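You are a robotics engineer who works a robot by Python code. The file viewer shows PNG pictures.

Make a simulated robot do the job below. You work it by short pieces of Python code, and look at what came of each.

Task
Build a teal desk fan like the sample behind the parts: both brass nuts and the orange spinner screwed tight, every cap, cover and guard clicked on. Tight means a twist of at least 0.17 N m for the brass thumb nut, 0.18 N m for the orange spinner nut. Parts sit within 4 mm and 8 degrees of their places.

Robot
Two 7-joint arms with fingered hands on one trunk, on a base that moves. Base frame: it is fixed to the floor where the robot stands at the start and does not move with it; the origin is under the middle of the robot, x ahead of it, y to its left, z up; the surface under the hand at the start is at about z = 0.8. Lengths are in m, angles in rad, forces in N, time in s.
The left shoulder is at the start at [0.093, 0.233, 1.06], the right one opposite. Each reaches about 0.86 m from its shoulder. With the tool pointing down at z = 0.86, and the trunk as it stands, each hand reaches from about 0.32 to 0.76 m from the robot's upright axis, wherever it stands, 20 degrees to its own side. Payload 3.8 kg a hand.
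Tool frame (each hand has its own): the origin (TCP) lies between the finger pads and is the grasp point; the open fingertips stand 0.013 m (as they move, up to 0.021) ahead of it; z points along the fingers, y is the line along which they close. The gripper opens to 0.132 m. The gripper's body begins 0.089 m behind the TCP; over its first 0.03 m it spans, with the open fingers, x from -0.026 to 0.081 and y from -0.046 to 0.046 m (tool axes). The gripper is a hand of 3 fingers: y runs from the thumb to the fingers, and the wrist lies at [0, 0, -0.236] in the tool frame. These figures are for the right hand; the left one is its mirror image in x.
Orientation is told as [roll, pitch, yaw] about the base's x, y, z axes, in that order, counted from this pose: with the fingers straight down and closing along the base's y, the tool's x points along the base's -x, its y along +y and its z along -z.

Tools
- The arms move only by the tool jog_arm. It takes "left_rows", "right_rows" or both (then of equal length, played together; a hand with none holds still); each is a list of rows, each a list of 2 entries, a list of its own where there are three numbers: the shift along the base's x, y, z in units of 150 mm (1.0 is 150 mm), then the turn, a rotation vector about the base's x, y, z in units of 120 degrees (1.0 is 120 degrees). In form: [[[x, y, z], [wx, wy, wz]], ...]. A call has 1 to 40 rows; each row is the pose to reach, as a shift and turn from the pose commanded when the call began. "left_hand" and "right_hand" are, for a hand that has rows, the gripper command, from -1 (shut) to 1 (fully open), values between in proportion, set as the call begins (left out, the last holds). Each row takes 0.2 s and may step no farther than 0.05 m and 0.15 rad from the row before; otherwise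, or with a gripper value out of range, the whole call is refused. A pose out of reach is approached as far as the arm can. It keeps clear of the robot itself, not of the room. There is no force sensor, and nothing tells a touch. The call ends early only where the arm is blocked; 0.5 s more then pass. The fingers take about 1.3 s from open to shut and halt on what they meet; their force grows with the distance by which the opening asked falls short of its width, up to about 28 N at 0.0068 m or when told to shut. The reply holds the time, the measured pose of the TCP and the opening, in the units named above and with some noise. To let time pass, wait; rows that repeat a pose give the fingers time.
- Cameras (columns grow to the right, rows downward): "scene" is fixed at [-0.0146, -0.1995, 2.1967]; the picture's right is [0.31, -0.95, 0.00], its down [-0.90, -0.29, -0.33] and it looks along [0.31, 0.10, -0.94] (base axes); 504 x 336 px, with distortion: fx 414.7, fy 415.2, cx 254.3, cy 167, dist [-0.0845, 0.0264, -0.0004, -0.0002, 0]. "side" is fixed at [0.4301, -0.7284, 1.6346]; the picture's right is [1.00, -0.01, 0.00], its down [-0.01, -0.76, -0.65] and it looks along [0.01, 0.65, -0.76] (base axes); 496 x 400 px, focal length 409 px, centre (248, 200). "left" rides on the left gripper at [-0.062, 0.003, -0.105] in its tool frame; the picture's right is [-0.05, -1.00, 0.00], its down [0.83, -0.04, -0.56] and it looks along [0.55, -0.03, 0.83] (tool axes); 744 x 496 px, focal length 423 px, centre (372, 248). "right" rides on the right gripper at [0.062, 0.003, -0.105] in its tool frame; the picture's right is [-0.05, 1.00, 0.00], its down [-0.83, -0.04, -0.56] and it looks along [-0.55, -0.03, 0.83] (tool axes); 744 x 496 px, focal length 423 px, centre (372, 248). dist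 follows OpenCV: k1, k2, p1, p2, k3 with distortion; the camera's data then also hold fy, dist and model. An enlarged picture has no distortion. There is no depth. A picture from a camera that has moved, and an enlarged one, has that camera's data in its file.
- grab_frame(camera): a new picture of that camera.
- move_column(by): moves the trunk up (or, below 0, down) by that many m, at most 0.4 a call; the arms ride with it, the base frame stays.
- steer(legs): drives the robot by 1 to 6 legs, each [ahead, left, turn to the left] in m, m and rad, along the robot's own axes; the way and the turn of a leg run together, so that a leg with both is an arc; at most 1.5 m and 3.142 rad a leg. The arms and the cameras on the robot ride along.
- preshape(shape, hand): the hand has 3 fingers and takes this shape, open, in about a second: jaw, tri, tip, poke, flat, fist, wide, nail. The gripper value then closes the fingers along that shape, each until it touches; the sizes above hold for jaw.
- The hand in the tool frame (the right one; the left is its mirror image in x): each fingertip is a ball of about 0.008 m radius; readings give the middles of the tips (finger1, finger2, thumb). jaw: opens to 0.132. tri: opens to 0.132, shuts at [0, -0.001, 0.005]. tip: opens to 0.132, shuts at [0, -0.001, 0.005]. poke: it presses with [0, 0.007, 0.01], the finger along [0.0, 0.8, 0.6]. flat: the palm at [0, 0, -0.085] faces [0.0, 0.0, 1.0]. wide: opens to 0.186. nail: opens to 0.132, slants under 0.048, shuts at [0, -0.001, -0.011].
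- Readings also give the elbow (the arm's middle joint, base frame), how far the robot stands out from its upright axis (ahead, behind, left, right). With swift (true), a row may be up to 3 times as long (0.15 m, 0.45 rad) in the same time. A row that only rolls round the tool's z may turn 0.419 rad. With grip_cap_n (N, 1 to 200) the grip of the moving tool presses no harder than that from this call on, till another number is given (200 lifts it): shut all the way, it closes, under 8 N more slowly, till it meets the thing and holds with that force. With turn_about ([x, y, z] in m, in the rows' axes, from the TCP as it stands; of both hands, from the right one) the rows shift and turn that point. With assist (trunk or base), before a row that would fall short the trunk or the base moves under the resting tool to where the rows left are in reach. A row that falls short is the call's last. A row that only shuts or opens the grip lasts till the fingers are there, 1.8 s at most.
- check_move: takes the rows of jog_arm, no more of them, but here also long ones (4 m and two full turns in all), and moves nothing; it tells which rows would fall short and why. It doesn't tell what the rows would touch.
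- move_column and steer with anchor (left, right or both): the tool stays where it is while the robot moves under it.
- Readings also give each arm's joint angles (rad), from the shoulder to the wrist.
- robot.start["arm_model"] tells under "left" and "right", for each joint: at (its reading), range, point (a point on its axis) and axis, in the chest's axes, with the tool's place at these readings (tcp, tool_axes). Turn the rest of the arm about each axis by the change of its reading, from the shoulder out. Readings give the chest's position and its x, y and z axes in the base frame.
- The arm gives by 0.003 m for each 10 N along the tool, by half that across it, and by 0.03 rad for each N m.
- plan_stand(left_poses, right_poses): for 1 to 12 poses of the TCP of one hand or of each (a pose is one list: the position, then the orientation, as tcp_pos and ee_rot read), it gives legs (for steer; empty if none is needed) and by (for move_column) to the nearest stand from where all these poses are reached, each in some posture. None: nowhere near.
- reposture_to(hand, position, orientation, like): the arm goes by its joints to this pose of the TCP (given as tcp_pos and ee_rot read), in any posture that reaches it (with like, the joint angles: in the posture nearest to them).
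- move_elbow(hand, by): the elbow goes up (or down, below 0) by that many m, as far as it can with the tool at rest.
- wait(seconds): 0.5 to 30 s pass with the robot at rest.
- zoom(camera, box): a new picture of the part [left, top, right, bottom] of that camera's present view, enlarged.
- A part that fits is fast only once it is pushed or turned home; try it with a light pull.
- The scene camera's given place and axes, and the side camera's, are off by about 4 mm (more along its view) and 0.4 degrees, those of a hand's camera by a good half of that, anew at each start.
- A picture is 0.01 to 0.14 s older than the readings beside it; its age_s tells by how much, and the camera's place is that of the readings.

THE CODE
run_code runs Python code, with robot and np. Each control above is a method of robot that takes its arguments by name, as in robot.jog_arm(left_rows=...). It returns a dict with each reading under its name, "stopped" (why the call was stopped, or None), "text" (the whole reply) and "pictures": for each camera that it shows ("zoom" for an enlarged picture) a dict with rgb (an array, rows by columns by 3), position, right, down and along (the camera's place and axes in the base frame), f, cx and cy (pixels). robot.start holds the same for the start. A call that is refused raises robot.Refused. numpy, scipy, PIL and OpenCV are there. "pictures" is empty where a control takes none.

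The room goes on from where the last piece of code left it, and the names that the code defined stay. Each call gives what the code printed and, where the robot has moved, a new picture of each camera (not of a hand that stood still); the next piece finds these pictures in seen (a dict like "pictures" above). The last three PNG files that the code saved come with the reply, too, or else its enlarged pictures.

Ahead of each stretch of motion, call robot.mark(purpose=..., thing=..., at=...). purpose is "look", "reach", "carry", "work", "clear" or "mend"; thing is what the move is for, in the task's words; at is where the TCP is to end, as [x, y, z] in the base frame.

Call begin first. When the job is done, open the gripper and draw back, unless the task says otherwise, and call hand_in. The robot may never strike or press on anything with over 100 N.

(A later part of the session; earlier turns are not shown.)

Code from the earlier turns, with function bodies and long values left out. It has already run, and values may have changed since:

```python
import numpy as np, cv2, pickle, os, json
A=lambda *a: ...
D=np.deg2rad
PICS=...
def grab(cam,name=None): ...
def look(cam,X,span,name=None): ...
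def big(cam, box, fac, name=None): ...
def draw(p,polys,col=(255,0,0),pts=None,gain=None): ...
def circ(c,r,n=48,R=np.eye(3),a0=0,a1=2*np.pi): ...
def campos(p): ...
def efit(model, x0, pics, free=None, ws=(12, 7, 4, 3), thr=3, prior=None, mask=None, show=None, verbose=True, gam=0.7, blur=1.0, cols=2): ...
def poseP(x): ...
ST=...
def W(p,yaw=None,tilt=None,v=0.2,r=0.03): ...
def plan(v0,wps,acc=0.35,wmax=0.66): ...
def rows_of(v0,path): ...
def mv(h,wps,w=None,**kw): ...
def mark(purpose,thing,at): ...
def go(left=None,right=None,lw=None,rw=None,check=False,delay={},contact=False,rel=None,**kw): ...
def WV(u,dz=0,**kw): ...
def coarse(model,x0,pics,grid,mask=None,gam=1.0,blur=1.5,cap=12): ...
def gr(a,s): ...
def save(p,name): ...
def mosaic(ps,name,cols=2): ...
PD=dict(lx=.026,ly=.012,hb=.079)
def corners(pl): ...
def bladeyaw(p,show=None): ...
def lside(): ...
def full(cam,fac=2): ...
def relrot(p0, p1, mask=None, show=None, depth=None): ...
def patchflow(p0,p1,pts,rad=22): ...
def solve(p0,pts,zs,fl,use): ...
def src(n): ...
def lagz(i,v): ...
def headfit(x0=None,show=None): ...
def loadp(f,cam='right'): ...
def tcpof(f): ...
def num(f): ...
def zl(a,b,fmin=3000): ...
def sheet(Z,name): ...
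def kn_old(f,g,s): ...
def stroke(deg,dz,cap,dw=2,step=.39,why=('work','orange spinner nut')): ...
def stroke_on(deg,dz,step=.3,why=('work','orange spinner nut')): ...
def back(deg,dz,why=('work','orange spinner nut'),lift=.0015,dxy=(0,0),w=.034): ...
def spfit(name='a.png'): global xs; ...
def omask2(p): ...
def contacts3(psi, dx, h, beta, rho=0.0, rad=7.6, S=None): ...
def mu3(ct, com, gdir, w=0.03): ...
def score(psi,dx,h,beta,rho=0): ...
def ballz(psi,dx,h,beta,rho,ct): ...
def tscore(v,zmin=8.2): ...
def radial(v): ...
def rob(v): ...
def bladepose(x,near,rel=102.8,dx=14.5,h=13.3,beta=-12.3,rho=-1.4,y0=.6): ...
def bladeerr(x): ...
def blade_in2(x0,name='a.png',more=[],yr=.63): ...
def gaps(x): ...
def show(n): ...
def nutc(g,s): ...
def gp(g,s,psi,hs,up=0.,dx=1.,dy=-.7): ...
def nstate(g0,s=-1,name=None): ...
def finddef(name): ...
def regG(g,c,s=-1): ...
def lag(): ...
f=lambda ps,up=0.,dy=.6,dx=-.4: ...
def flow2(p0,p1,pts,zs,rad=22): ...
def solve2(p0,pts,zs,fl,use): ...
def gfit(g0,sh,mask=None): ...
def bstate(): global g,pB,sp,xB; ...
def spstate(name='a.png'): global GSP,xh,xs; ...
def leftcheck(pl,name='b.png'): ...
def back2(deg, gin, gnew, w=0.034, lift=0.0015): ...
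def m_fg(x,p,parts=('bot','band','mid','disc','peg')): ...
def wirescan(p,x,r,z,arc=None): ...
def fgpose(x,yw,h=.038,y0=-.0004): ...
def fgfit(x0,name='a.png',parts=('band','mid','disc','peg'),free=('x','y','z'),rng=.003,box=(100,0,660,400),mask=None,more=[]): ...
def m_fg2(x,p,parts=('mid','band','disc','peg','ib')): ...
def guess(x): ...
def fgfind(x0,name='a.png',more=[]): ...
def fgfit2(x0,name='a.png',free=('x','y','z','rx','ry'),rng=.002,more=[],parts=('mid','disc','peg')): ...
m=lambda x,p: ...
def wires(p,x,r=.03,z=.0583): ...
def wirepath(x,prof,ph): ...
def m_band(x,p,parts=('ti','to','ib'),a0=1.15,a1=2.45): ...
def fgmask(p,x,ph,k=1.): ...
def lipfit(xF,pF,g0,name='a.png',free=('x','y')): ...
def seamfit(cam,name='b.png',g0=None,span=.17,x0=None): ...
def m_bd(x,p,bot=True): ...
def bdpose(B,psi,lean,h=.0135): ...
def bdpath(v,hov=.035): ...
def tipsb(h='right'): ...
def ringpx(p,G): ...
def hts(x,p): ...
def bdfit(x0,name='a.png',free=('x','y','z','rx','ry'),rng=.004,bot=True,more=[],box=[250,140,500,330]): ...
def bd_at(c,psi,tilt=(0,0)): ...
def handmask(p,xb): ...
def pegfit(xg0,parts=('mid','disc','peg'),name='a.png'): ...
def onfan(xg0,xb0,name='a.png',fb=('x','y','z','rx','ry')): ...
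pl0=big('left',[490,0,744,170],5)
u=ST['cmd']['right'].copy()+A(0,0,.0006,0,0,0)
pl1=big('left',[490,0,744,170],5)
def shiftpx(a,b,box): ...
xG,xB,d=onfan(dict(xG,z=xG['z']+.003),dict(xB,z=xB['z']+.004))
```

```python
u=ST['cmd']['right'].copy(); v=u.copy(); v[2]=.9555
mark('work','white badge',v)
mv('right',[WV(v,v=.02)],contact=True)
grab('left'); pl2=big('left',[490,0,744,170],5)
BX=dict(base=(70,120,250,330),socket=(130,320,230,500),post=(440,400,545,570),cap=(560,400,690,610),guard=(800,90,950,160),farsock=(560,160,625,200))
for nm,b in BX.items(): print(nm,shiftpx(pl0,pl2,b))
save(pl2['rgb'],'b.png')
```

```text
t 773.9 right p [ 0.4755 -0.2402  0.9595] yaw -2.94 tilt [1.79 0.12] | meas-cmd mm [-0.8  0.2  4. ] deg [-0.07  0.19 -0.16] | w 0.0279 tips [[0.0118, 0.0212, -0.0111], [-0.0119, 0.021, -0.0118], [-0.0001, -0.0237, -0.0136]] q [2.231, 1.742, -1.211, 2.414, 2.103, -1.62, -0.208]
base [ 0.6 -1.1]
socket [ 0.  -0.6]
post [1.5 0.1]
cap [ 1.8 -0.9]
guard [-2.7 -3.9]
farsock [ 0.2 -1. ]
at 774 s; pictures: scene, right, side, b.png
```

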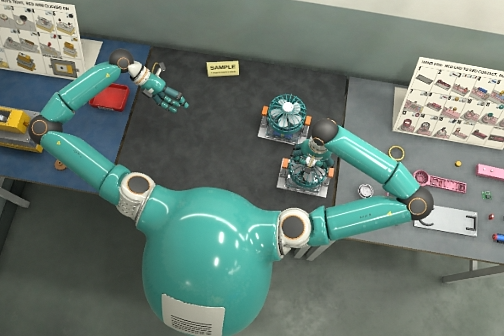

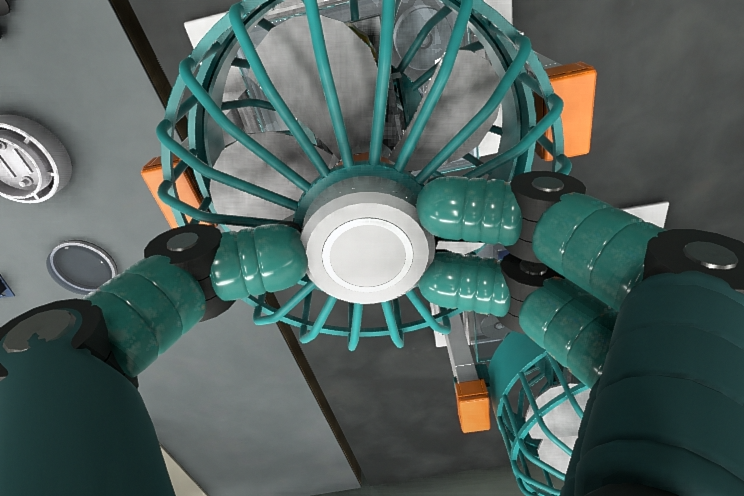

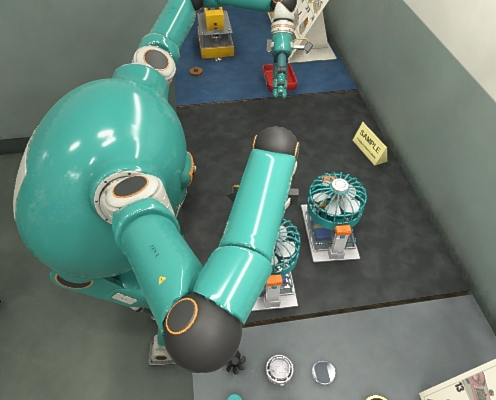

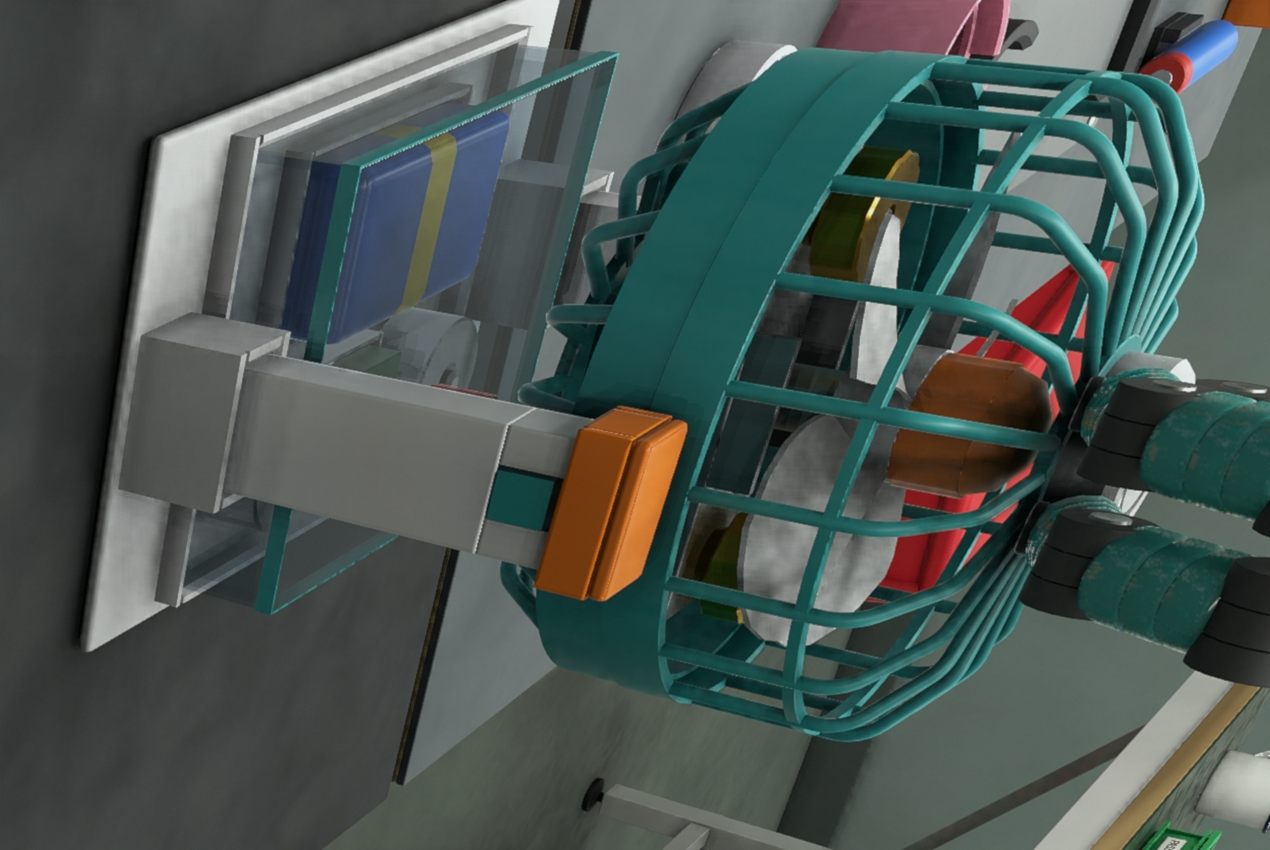

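```python
u=ST['cmd']['right'].copy(); v=u.copy(); v[2]=.9592; v[0]-=.0005
mark('clear','white badge',v+A(0,0,.05,0,0,0))
mv('right',[WV(v,v=.02)],contact=True)
xG,xB,d=onfan(dict(xG,z=.902,rx=0,ry=.005),dict(xB,z=.963,rx=0,ry=0))
grab('left'); pl3=big('left',[490,0,744,170],5)
for nm,b in BX.items(): print(nm,shiftpx(pl0,pl3,b))
```

```text
t 774.6 right p [ 0.476  -0.2414  0.9606] yaw -2.85 tilt [1.71 0.2 ] | meas-cmd mm [ 0.2 -1.   1.4] deg [ 0.02  0.11 -0.08] | w 0.0273 tips [[0.0118, 0.0212, -0.0111], [-0.0119, 0.021, -0.0118], [-0.0001, -0.0237, -0.0136]] q [2.232, 1.744, -1.208, 2.414, 2.108, -1.625, -0.208]
{'x': 0.4764, 'y': -0.24232, 'z': 0.90191, 'yaw': -0.03581, 'rx': -0.00041, 'ry': 0.00413} med res 0.29 px, inl 0.88 n 51 sd [0.07 0.05 0.06 1.44 1.18]
badge bottom - disc top mm [-0.13  0.02  1.05] tilt badge [-0.24 -0.31] guard [-0.02  0.24]
in hand mm [-0.55 -0.8  -2.58] axis tilt deg [0.6  1.93] x-axis [-0.9987  0.051  -0.0088]
tips (r,h): [(24.9, 9.4), (24.3, 9.8), (23.3, 10.2)]
base [1.1 0.4]
socket [0.  1.3]
post [2.5 2.8]
cap [2.6 2. ]
guard [0.6 0. ]
farsock [1.1 0.2]
at 775 s; pictures: scene, side, a.png
```

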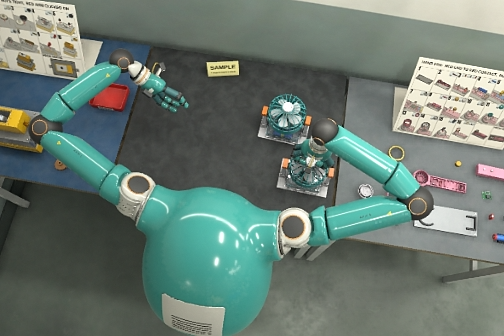

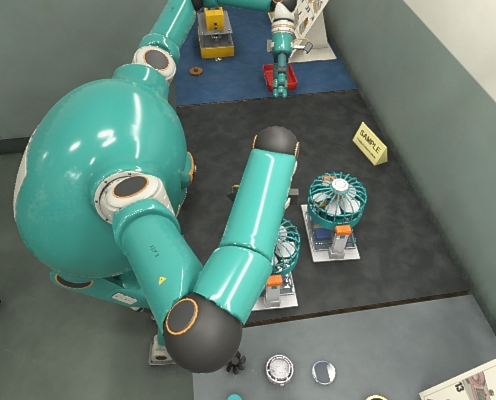

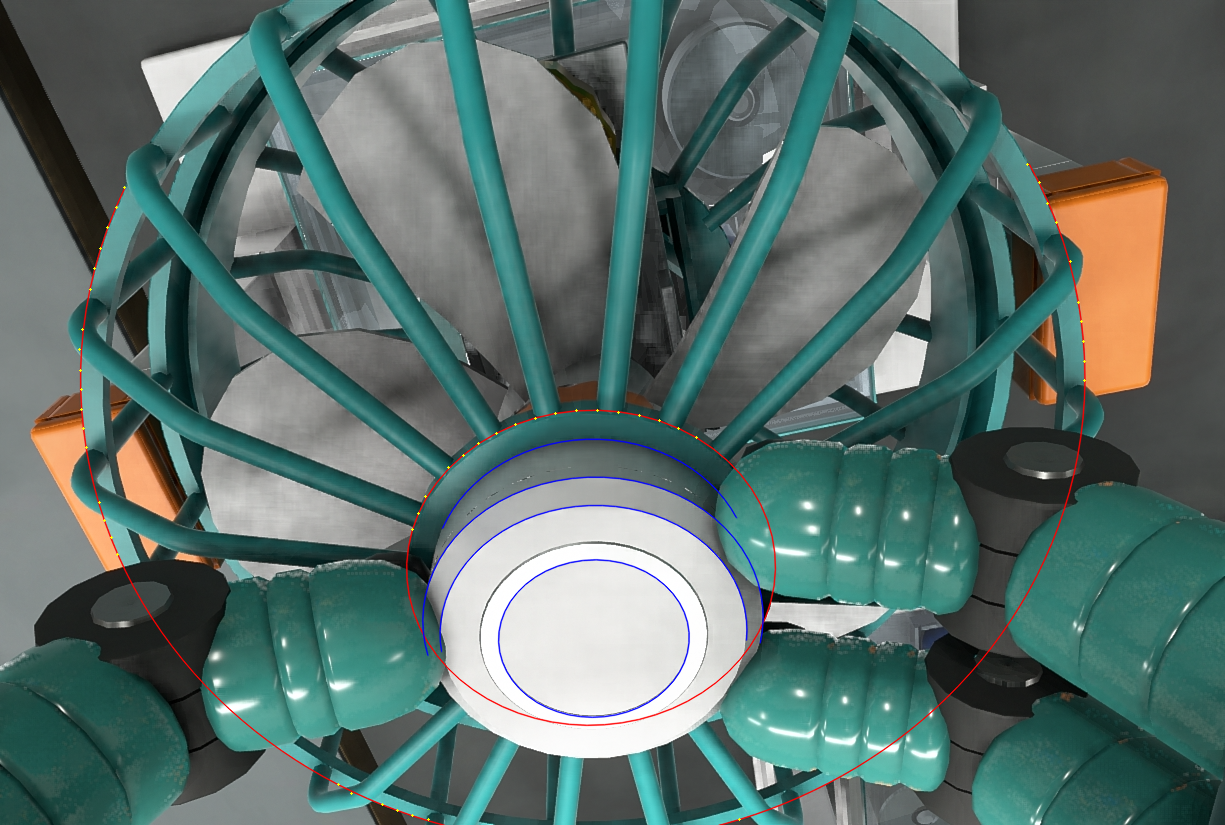

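```python
u=ST['cmd']['right'].copy(); park=A(.35,-.47,1.04)
up=u+A(0,0,.04,0,0,0)
P1=np.vstack([u,u,plan(u,[WV(up,v=.1)])])
P2=plan(up,[W(up[:3]+A(-.005,-.01,.035),v=.2,r=.025),W(park,D(-3),(0,0),v=.24)])
go(right=np.vstack([P1,P2]),check=True)
mark('clear','white badge',up)
mv('right',P1,.044,grip_cap_n=200); ST['con']['right']=False
xG,xB,d=onfan(xG,xB)
PICS['fin_top']=big('right',[130,0,620,330],2.5)
```

```text
16 rows: right hand would fall short: row 15, 16 (row 15: joint 2, 6 at its end (1 is at the shoulder); short by 0.02 m and 0.0 rad; another posture of the arm reaches the last pose; with assist the robot looks for a place from which the rows are in reach)
right fingertips at the last pose, as now bent (base frame): [[0.339, -0.448, 1.052], [0.363, -0.45, 1.051], [0.348, -0.494, 1.053]]
t 777.1 right p [ 0.4756 -0.2399  0.9997] yaw -2.85 tilt [1.6 0.3] | meas-cmd mm [-0.9  1.6  1.5] deg [ 0.06 -0.01  0.07] | w 0.0465 tips [[0.0126, 0.0292, -0.0102], [-0.0123, 0.0308, -0.0095], [0.0001, -0.0317, -0.0111]] q [2.382, 1.721, -1.237, 2.335, 2.203, -1.716, -0.208]
{'x': 0.47634, 'y': -0.24081, 'z': 0.90092, 'yaw': -0.03581, 'rx': -0.00024, 'ry': 0.00366} med res 0.32 px, inl 0.91 n 96 sd [0.06 0.06 0.08 1.72 1.25]
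badge bottom - disc top mm [-0.26 -0.03  1.01] tilt badge [-0.23 -1.  ] guard [-0.01  0.21]
in hand mm [-1.03 -1.9  37.48] axis tilt deg [1.39 1.76] x-axis [-0.9984  0.0514 -0.0227]
tips (r,h): [(32.1, 48.9), (33.6, 47.7), (31.3, 47.7)]
at 777 s; pictures: scene, right, side, a.png
```

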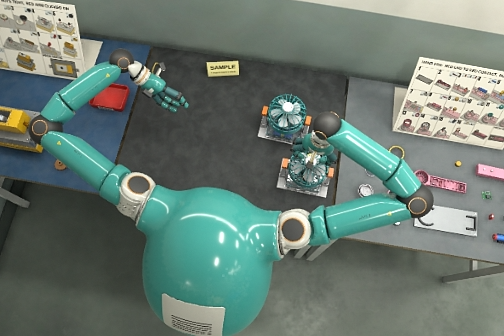

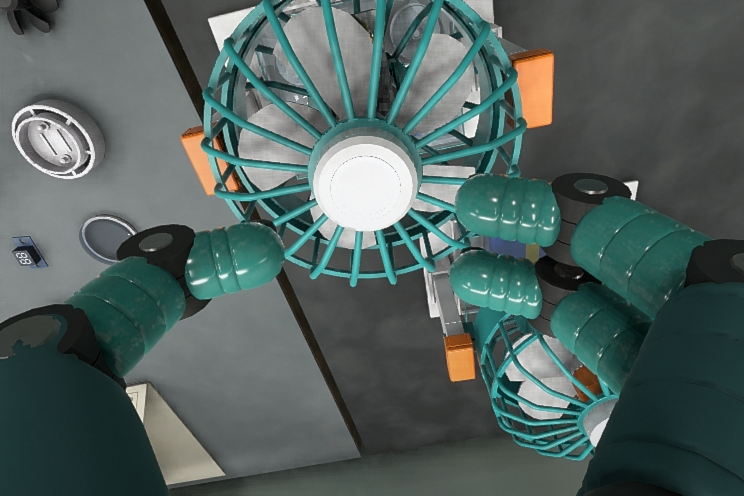

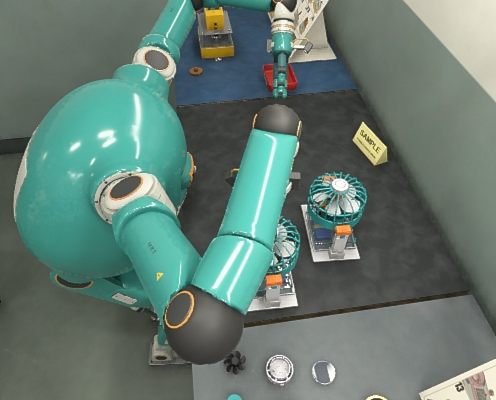

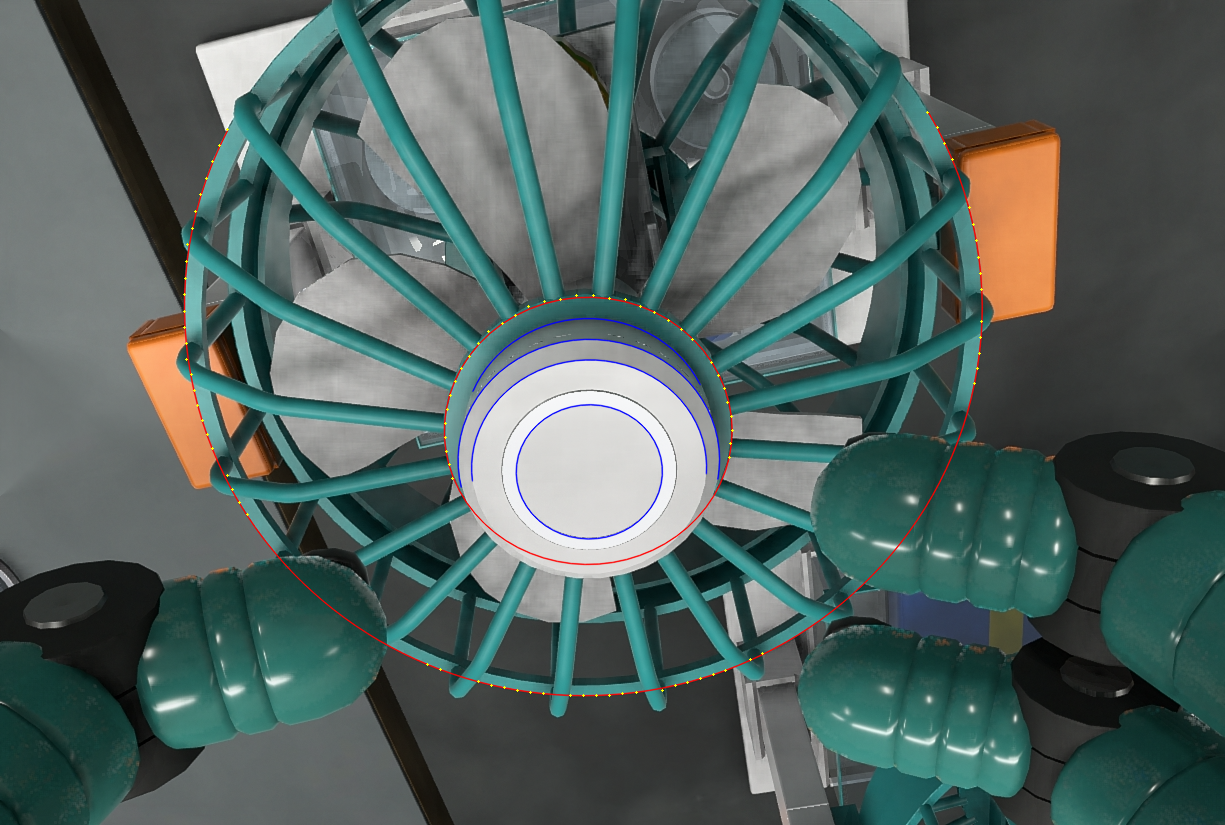

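```python
u=ST['cmd']['right'].copy()
for park,ti in ((A(.37,-.48,1.0),(-D(10),0)),(A(.40,-.47,1.0),(0,0)),(A(.43,-.45,1.0),(0,0))):
    wps=[W(u[:3]+A(-.012,-.035,.022),v=.2,r=.025),W(park,D(-3),ti,v=.24)]
    P=plan(u,wps); t=robot.check_move(right_rows=rows_of(u,P))['text']; print(park,t[:200])
    if 'every row' in t: break
assert 'every row' in t
mark('clear','desk fan',park)
go(left=np.tile(ST['cmd']['left'],(len(P),1)),right=P,lw=.132,rw=.132)
c=A(.556,-.18,.89)
a=look('side',c,.42); b=look('scene',c,.42); mosaic([a['rgb'],b['rgb']],'a.png')
a1=look('side',A(.476,-.24,.89),.26); a2=look('side',A(.636,-.118,.89),.26); b1=look('scene',A(.476,-.24,.9),.26); b2=look('scene',A(.636,-.118,.9),.26)
mosaic([cv2.resize(k['rgb'],None,fx=1.5,fy=1.5,interpolation=cv2.INTER_CUBIC) for k in (a1,a2,b1,b2)],'b.png')
grab('left'); pl4=big('left',[490,0,744,170],5); save(pl4['rgb'],'c.png')
```

```text
[ 0.37 -0.48  1.  ] every row is in reach
right fingertips at the last pose, as now bent (base frame): [[0.359, -0.449, 1.005], [0.383, -0.45, 1.005], [0.368, -0.51, 1.016]]
t 782.3 left p [0.5249 0.2208 0.9797] yaw -3.22 tilt [-42.93   2.47] | meas-cmd mm [-0.5  0.1  0.1] deg [-0.05 -0.04  0.07] | w 0.1313 tips [[-0.0115, 0.0743, 0.0044], [0.012, 0.0735, 0.0047], [-0.0003, -0.0749, 0.0039]] q [1.641, 1.731, -0.876, 1.943, -0.654, 1.312, -1.096]
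t 782.3 right p [ 0.3689 -0.4802  1.0003] yaw -2.87 tilt [-9.91  0.  ] | meas-cmd mm [-1.8 -0.4  0.5] deg [0.21 0.16 0.01] | w 0.1313 tips [[0.0119, 0.0735, 0.0053], [-0.0127, 0.0736, 0.0049], [-0.0001, -0.0754, 0.0036]] q [-0.935, 1.307, 1.988, 2.311, 1.997, -1.991, -1.0]
at 782 s; pictures: scene, right, left, side, a.png, b.png, c.png
```

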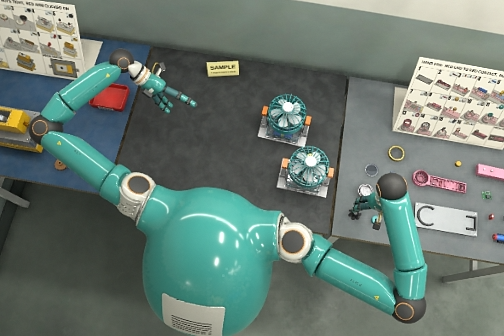

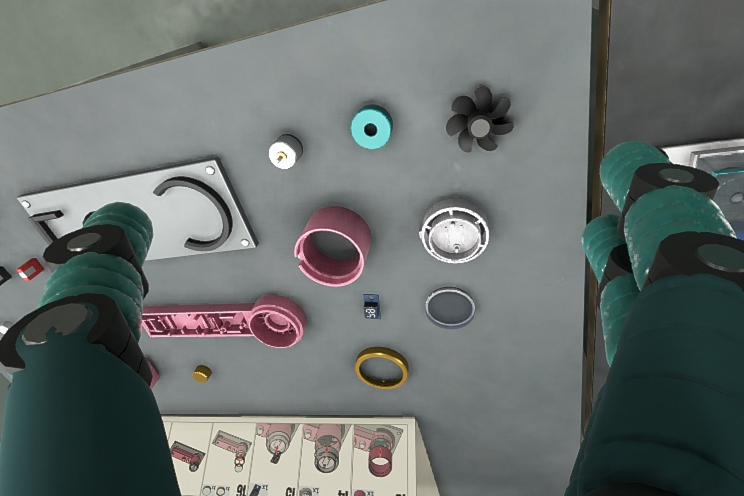

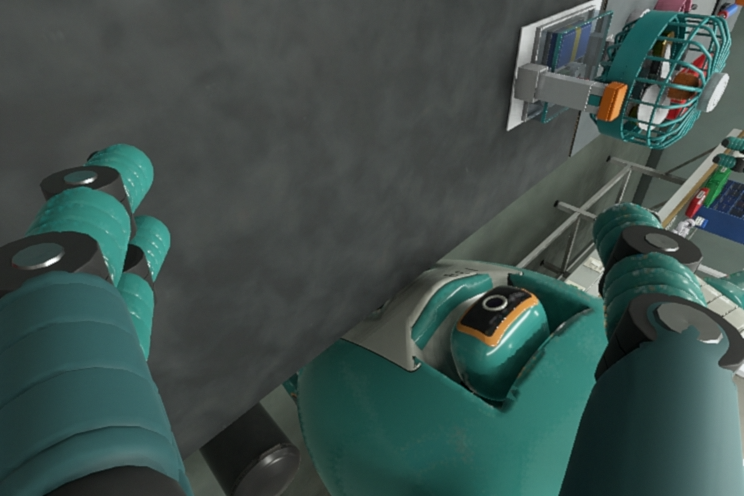

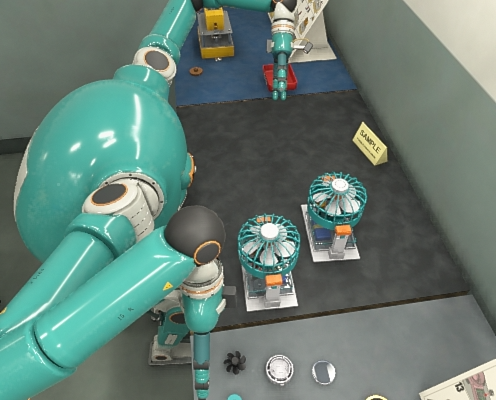

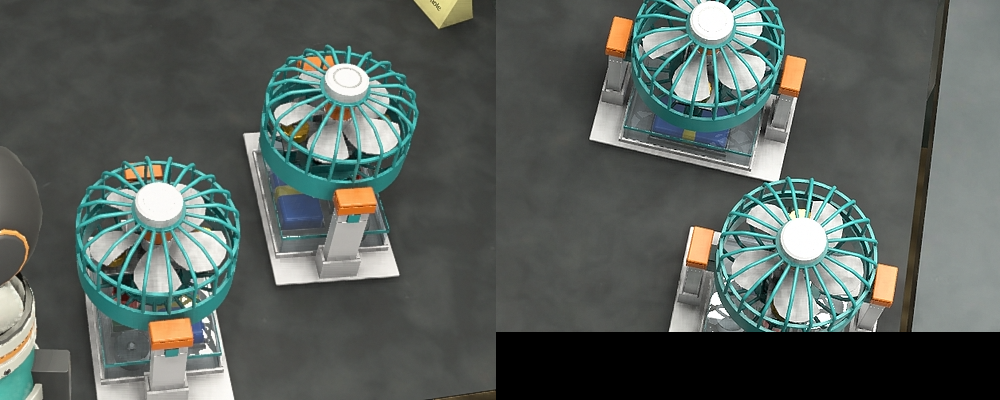

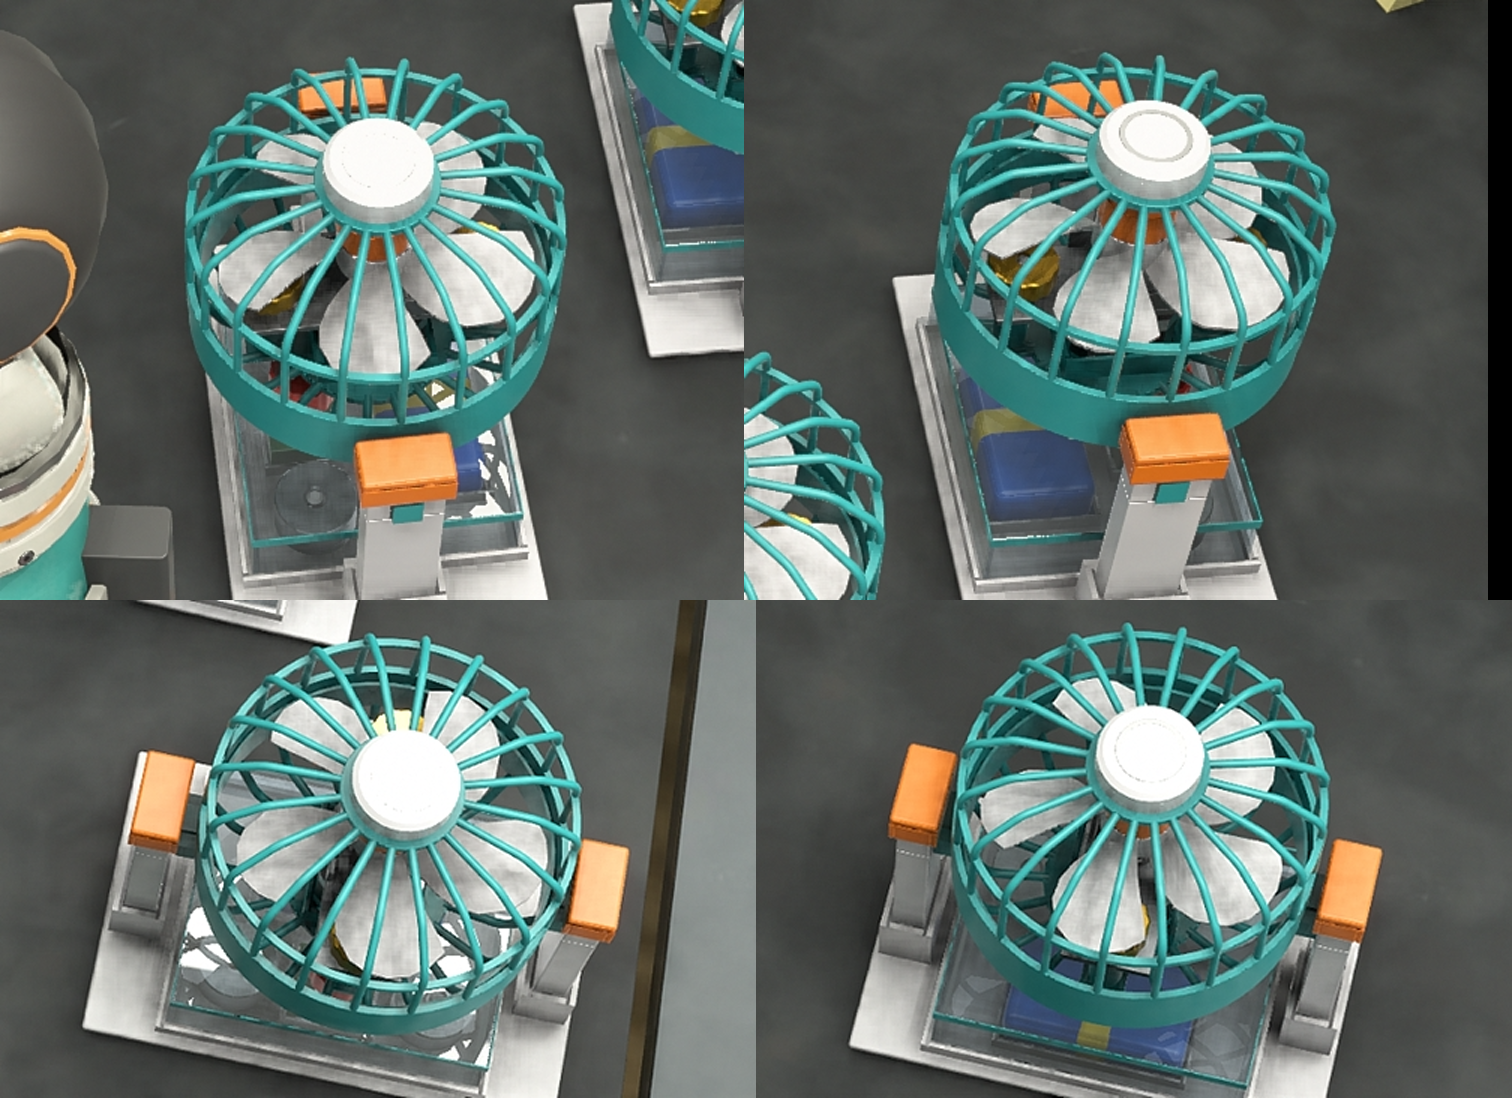

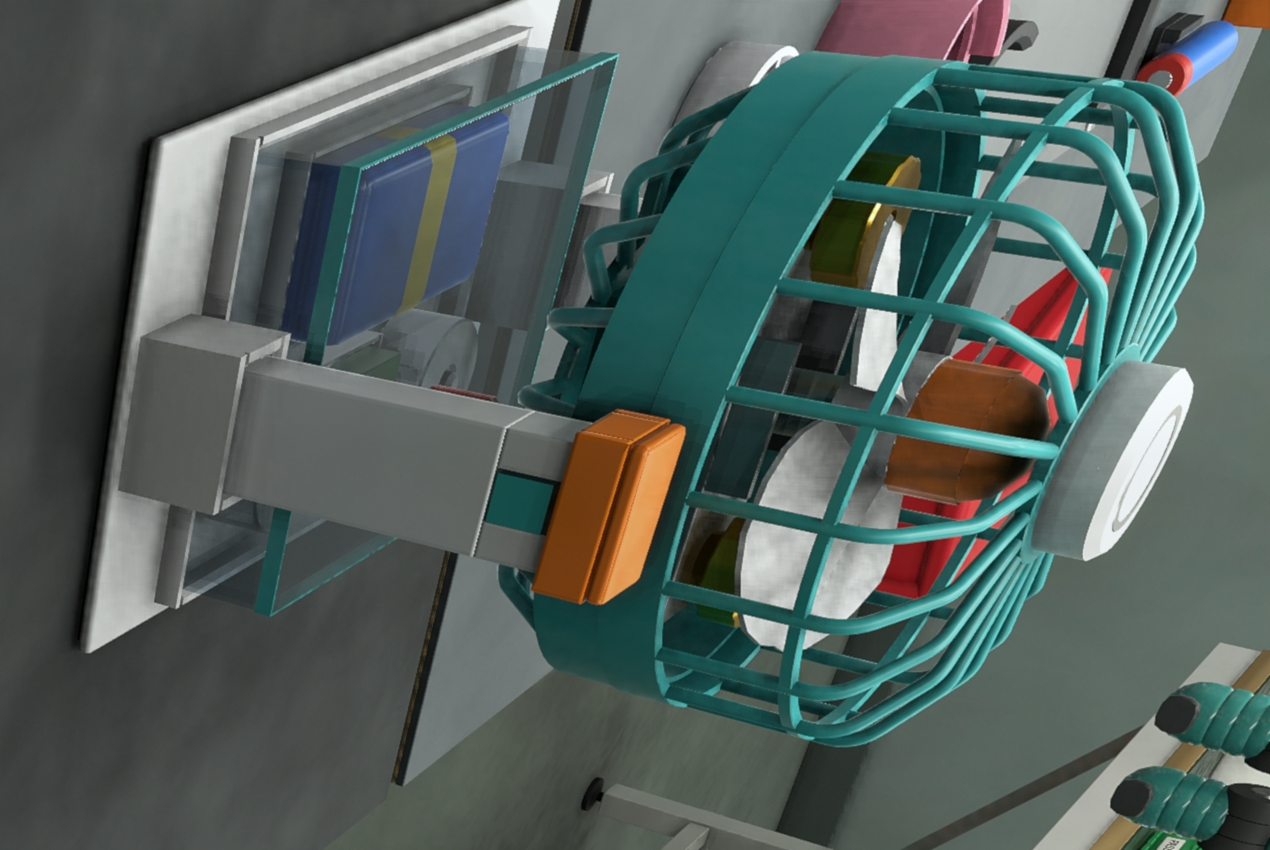

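```python
def hfit(c):
    ps=[look(cam,A(c[0],c[1],.95),.17) for cam in ('side','scene')]; sh=[]
    m=lambda x,p:m_bd(x,p)[:2]+m_bd(x,p)[3:]
    xb=coarse(m,dict(x=c[0],y=c[1],z=.963),ps,dict(x=gr(.004,.0004),y=gr(.004,.0004),z=gr(.004,.0005)),None,gam=1.)
    xb=efit(m,xb,ps,free=['x','y','z'],ws=(4,3,3),gam=1.,verbose=False)
    mg=lambda x,p:m_fg2(x,p,('mid','disc'))
    xg=coarse(mg,dict(x=xb['x'],y=xb['y'],z=.9016,yaw=0,rx=0,ry=0),ps,dict(x=gr(.002,.0004),y=gr(.002,.0004),z=gr(.003,.0005)),None,gam=1.)
    xg=efit(mg,xg,ps,free=['x','y','z','rx','ry'],ws=(3,3),gam=1.,verbose=False,show=sh,prior=dict(rx=.02,ry=.02))
    print('badge bottom',poseP(xb).round(4),'guard',poseP(xg).round(4),'tilt',np.degrees([xg['rx'],xg['ry']]).round(1))
    return [draw(s,m(xb,p),(0,0,255)) for s,p in zip(sh,ps)]
o=hfit((.476,-.2405))+hfit((.636,-.118)); mosaic(o,'a.png')
s0=robot.start['pictures']
z=lambda im:cv2.resize(im,None,fx=1.6,fy=1.6,interpolation=cv2.INTER_CUBIC)
mosaic([z(s0['scene']['rgb']),z(grab('scene')['rgb']),z(s0['side']['rgb']),z(grab('side')['rgb'])],'b.png')
```

```text
badge bottom [ 0.4751 -0.2408  0.9629] guard [ 0.4752 -0.2408  0.9026] tilt [ 0.1 -0.1]
badge bottom [ 0.6345 -0.1183  0.9593] guard [ 0.6361 -0.1179  0.9023] tilt [ 0.1 -0.1]
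at 782 s; pictures: a.png, b.png
```

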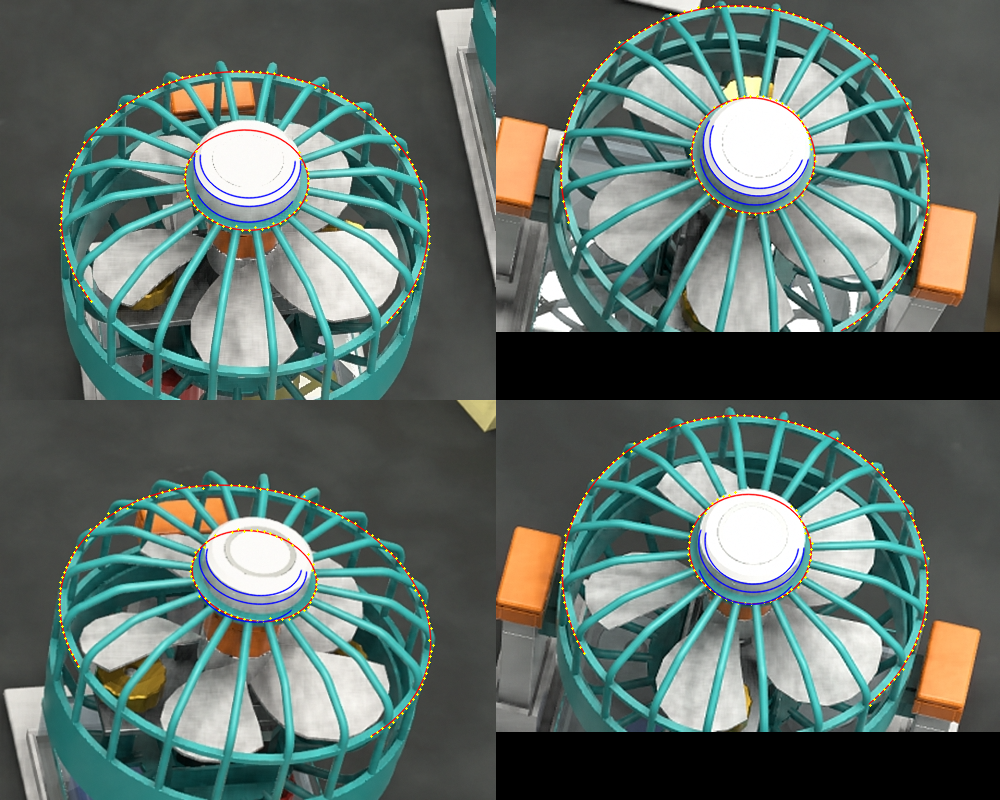

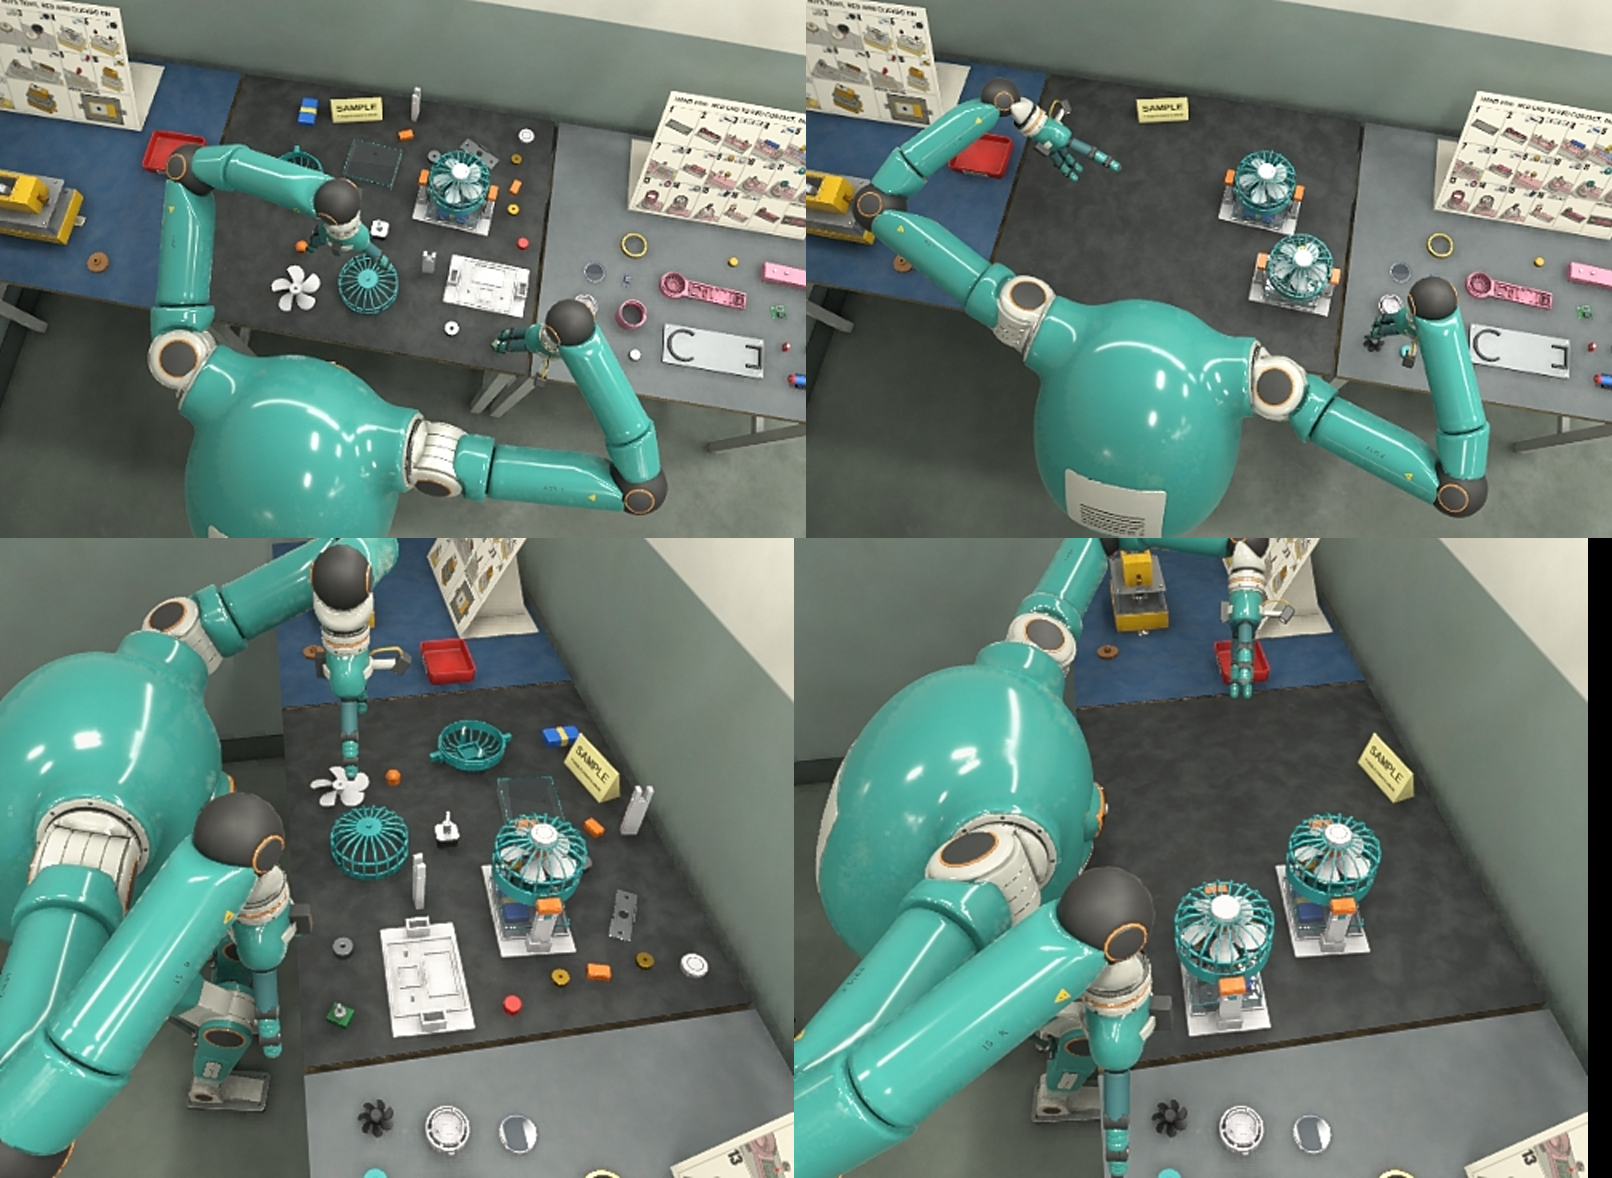

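```python
sh=[]
for c in ((.4752,-.2408),(.6361,-.1179)):
    p=look('side',A(c[0],c[1],.968),.08)
    def m(x,p):
        c_=poseP(x); v=campos(p)-c_; a=np.arctan2(v[1],v[0])
        return [circ(c_,.0179,30,np.eye(3),a-1.1,a+1.1),circ(c_+A(0,0,.009),.0179,30,np.eye(3),a+1.7,a+2.3),circ(c_+A(0,0,.009),.0179,30,np.eye(3),a-2.3,a-1.7),circ(c_+A(0,0,.011),.0159,30,np.eye(3),a+2.7,a+3.6)]
    x=coarse(m,dict(x=c[0],y=c[1],z=.963),[p],dict(z=gr(.004,.0002)),None,gam=1.)
    x=efit(m,x,[p],free=['z'],ws=(4,3),gam=1.,show=sh)
mosaic(sh,'a.png')
```

```text
{'x': 0.4752, 'y': -0.2408, 'z': 0.96338} med res 0.74 px, inl 0.92 n 124 sd [0.07]
{'x': 0.6361, 'y': -0.1179, 'z': 0.96313} med res 0.56 px, inl 0.98 n 124 sd [0.04]
at 782 s; pictures: a.png
```

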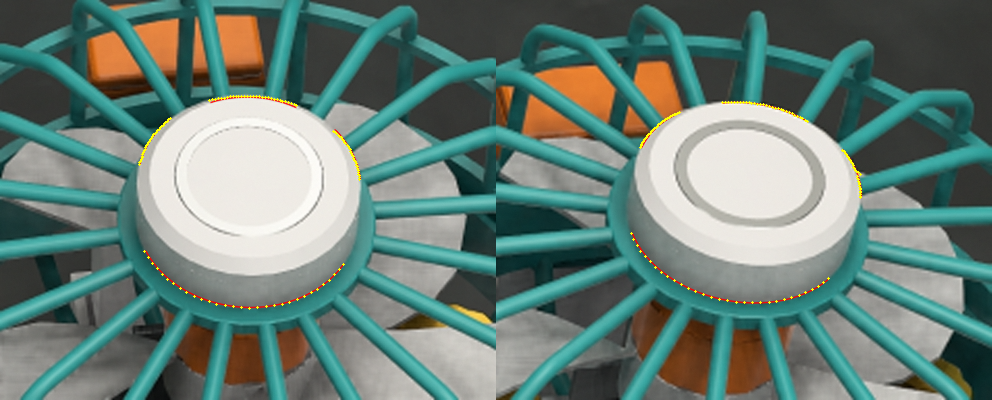

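Request:
hand_in()

```text
Handed in.
```

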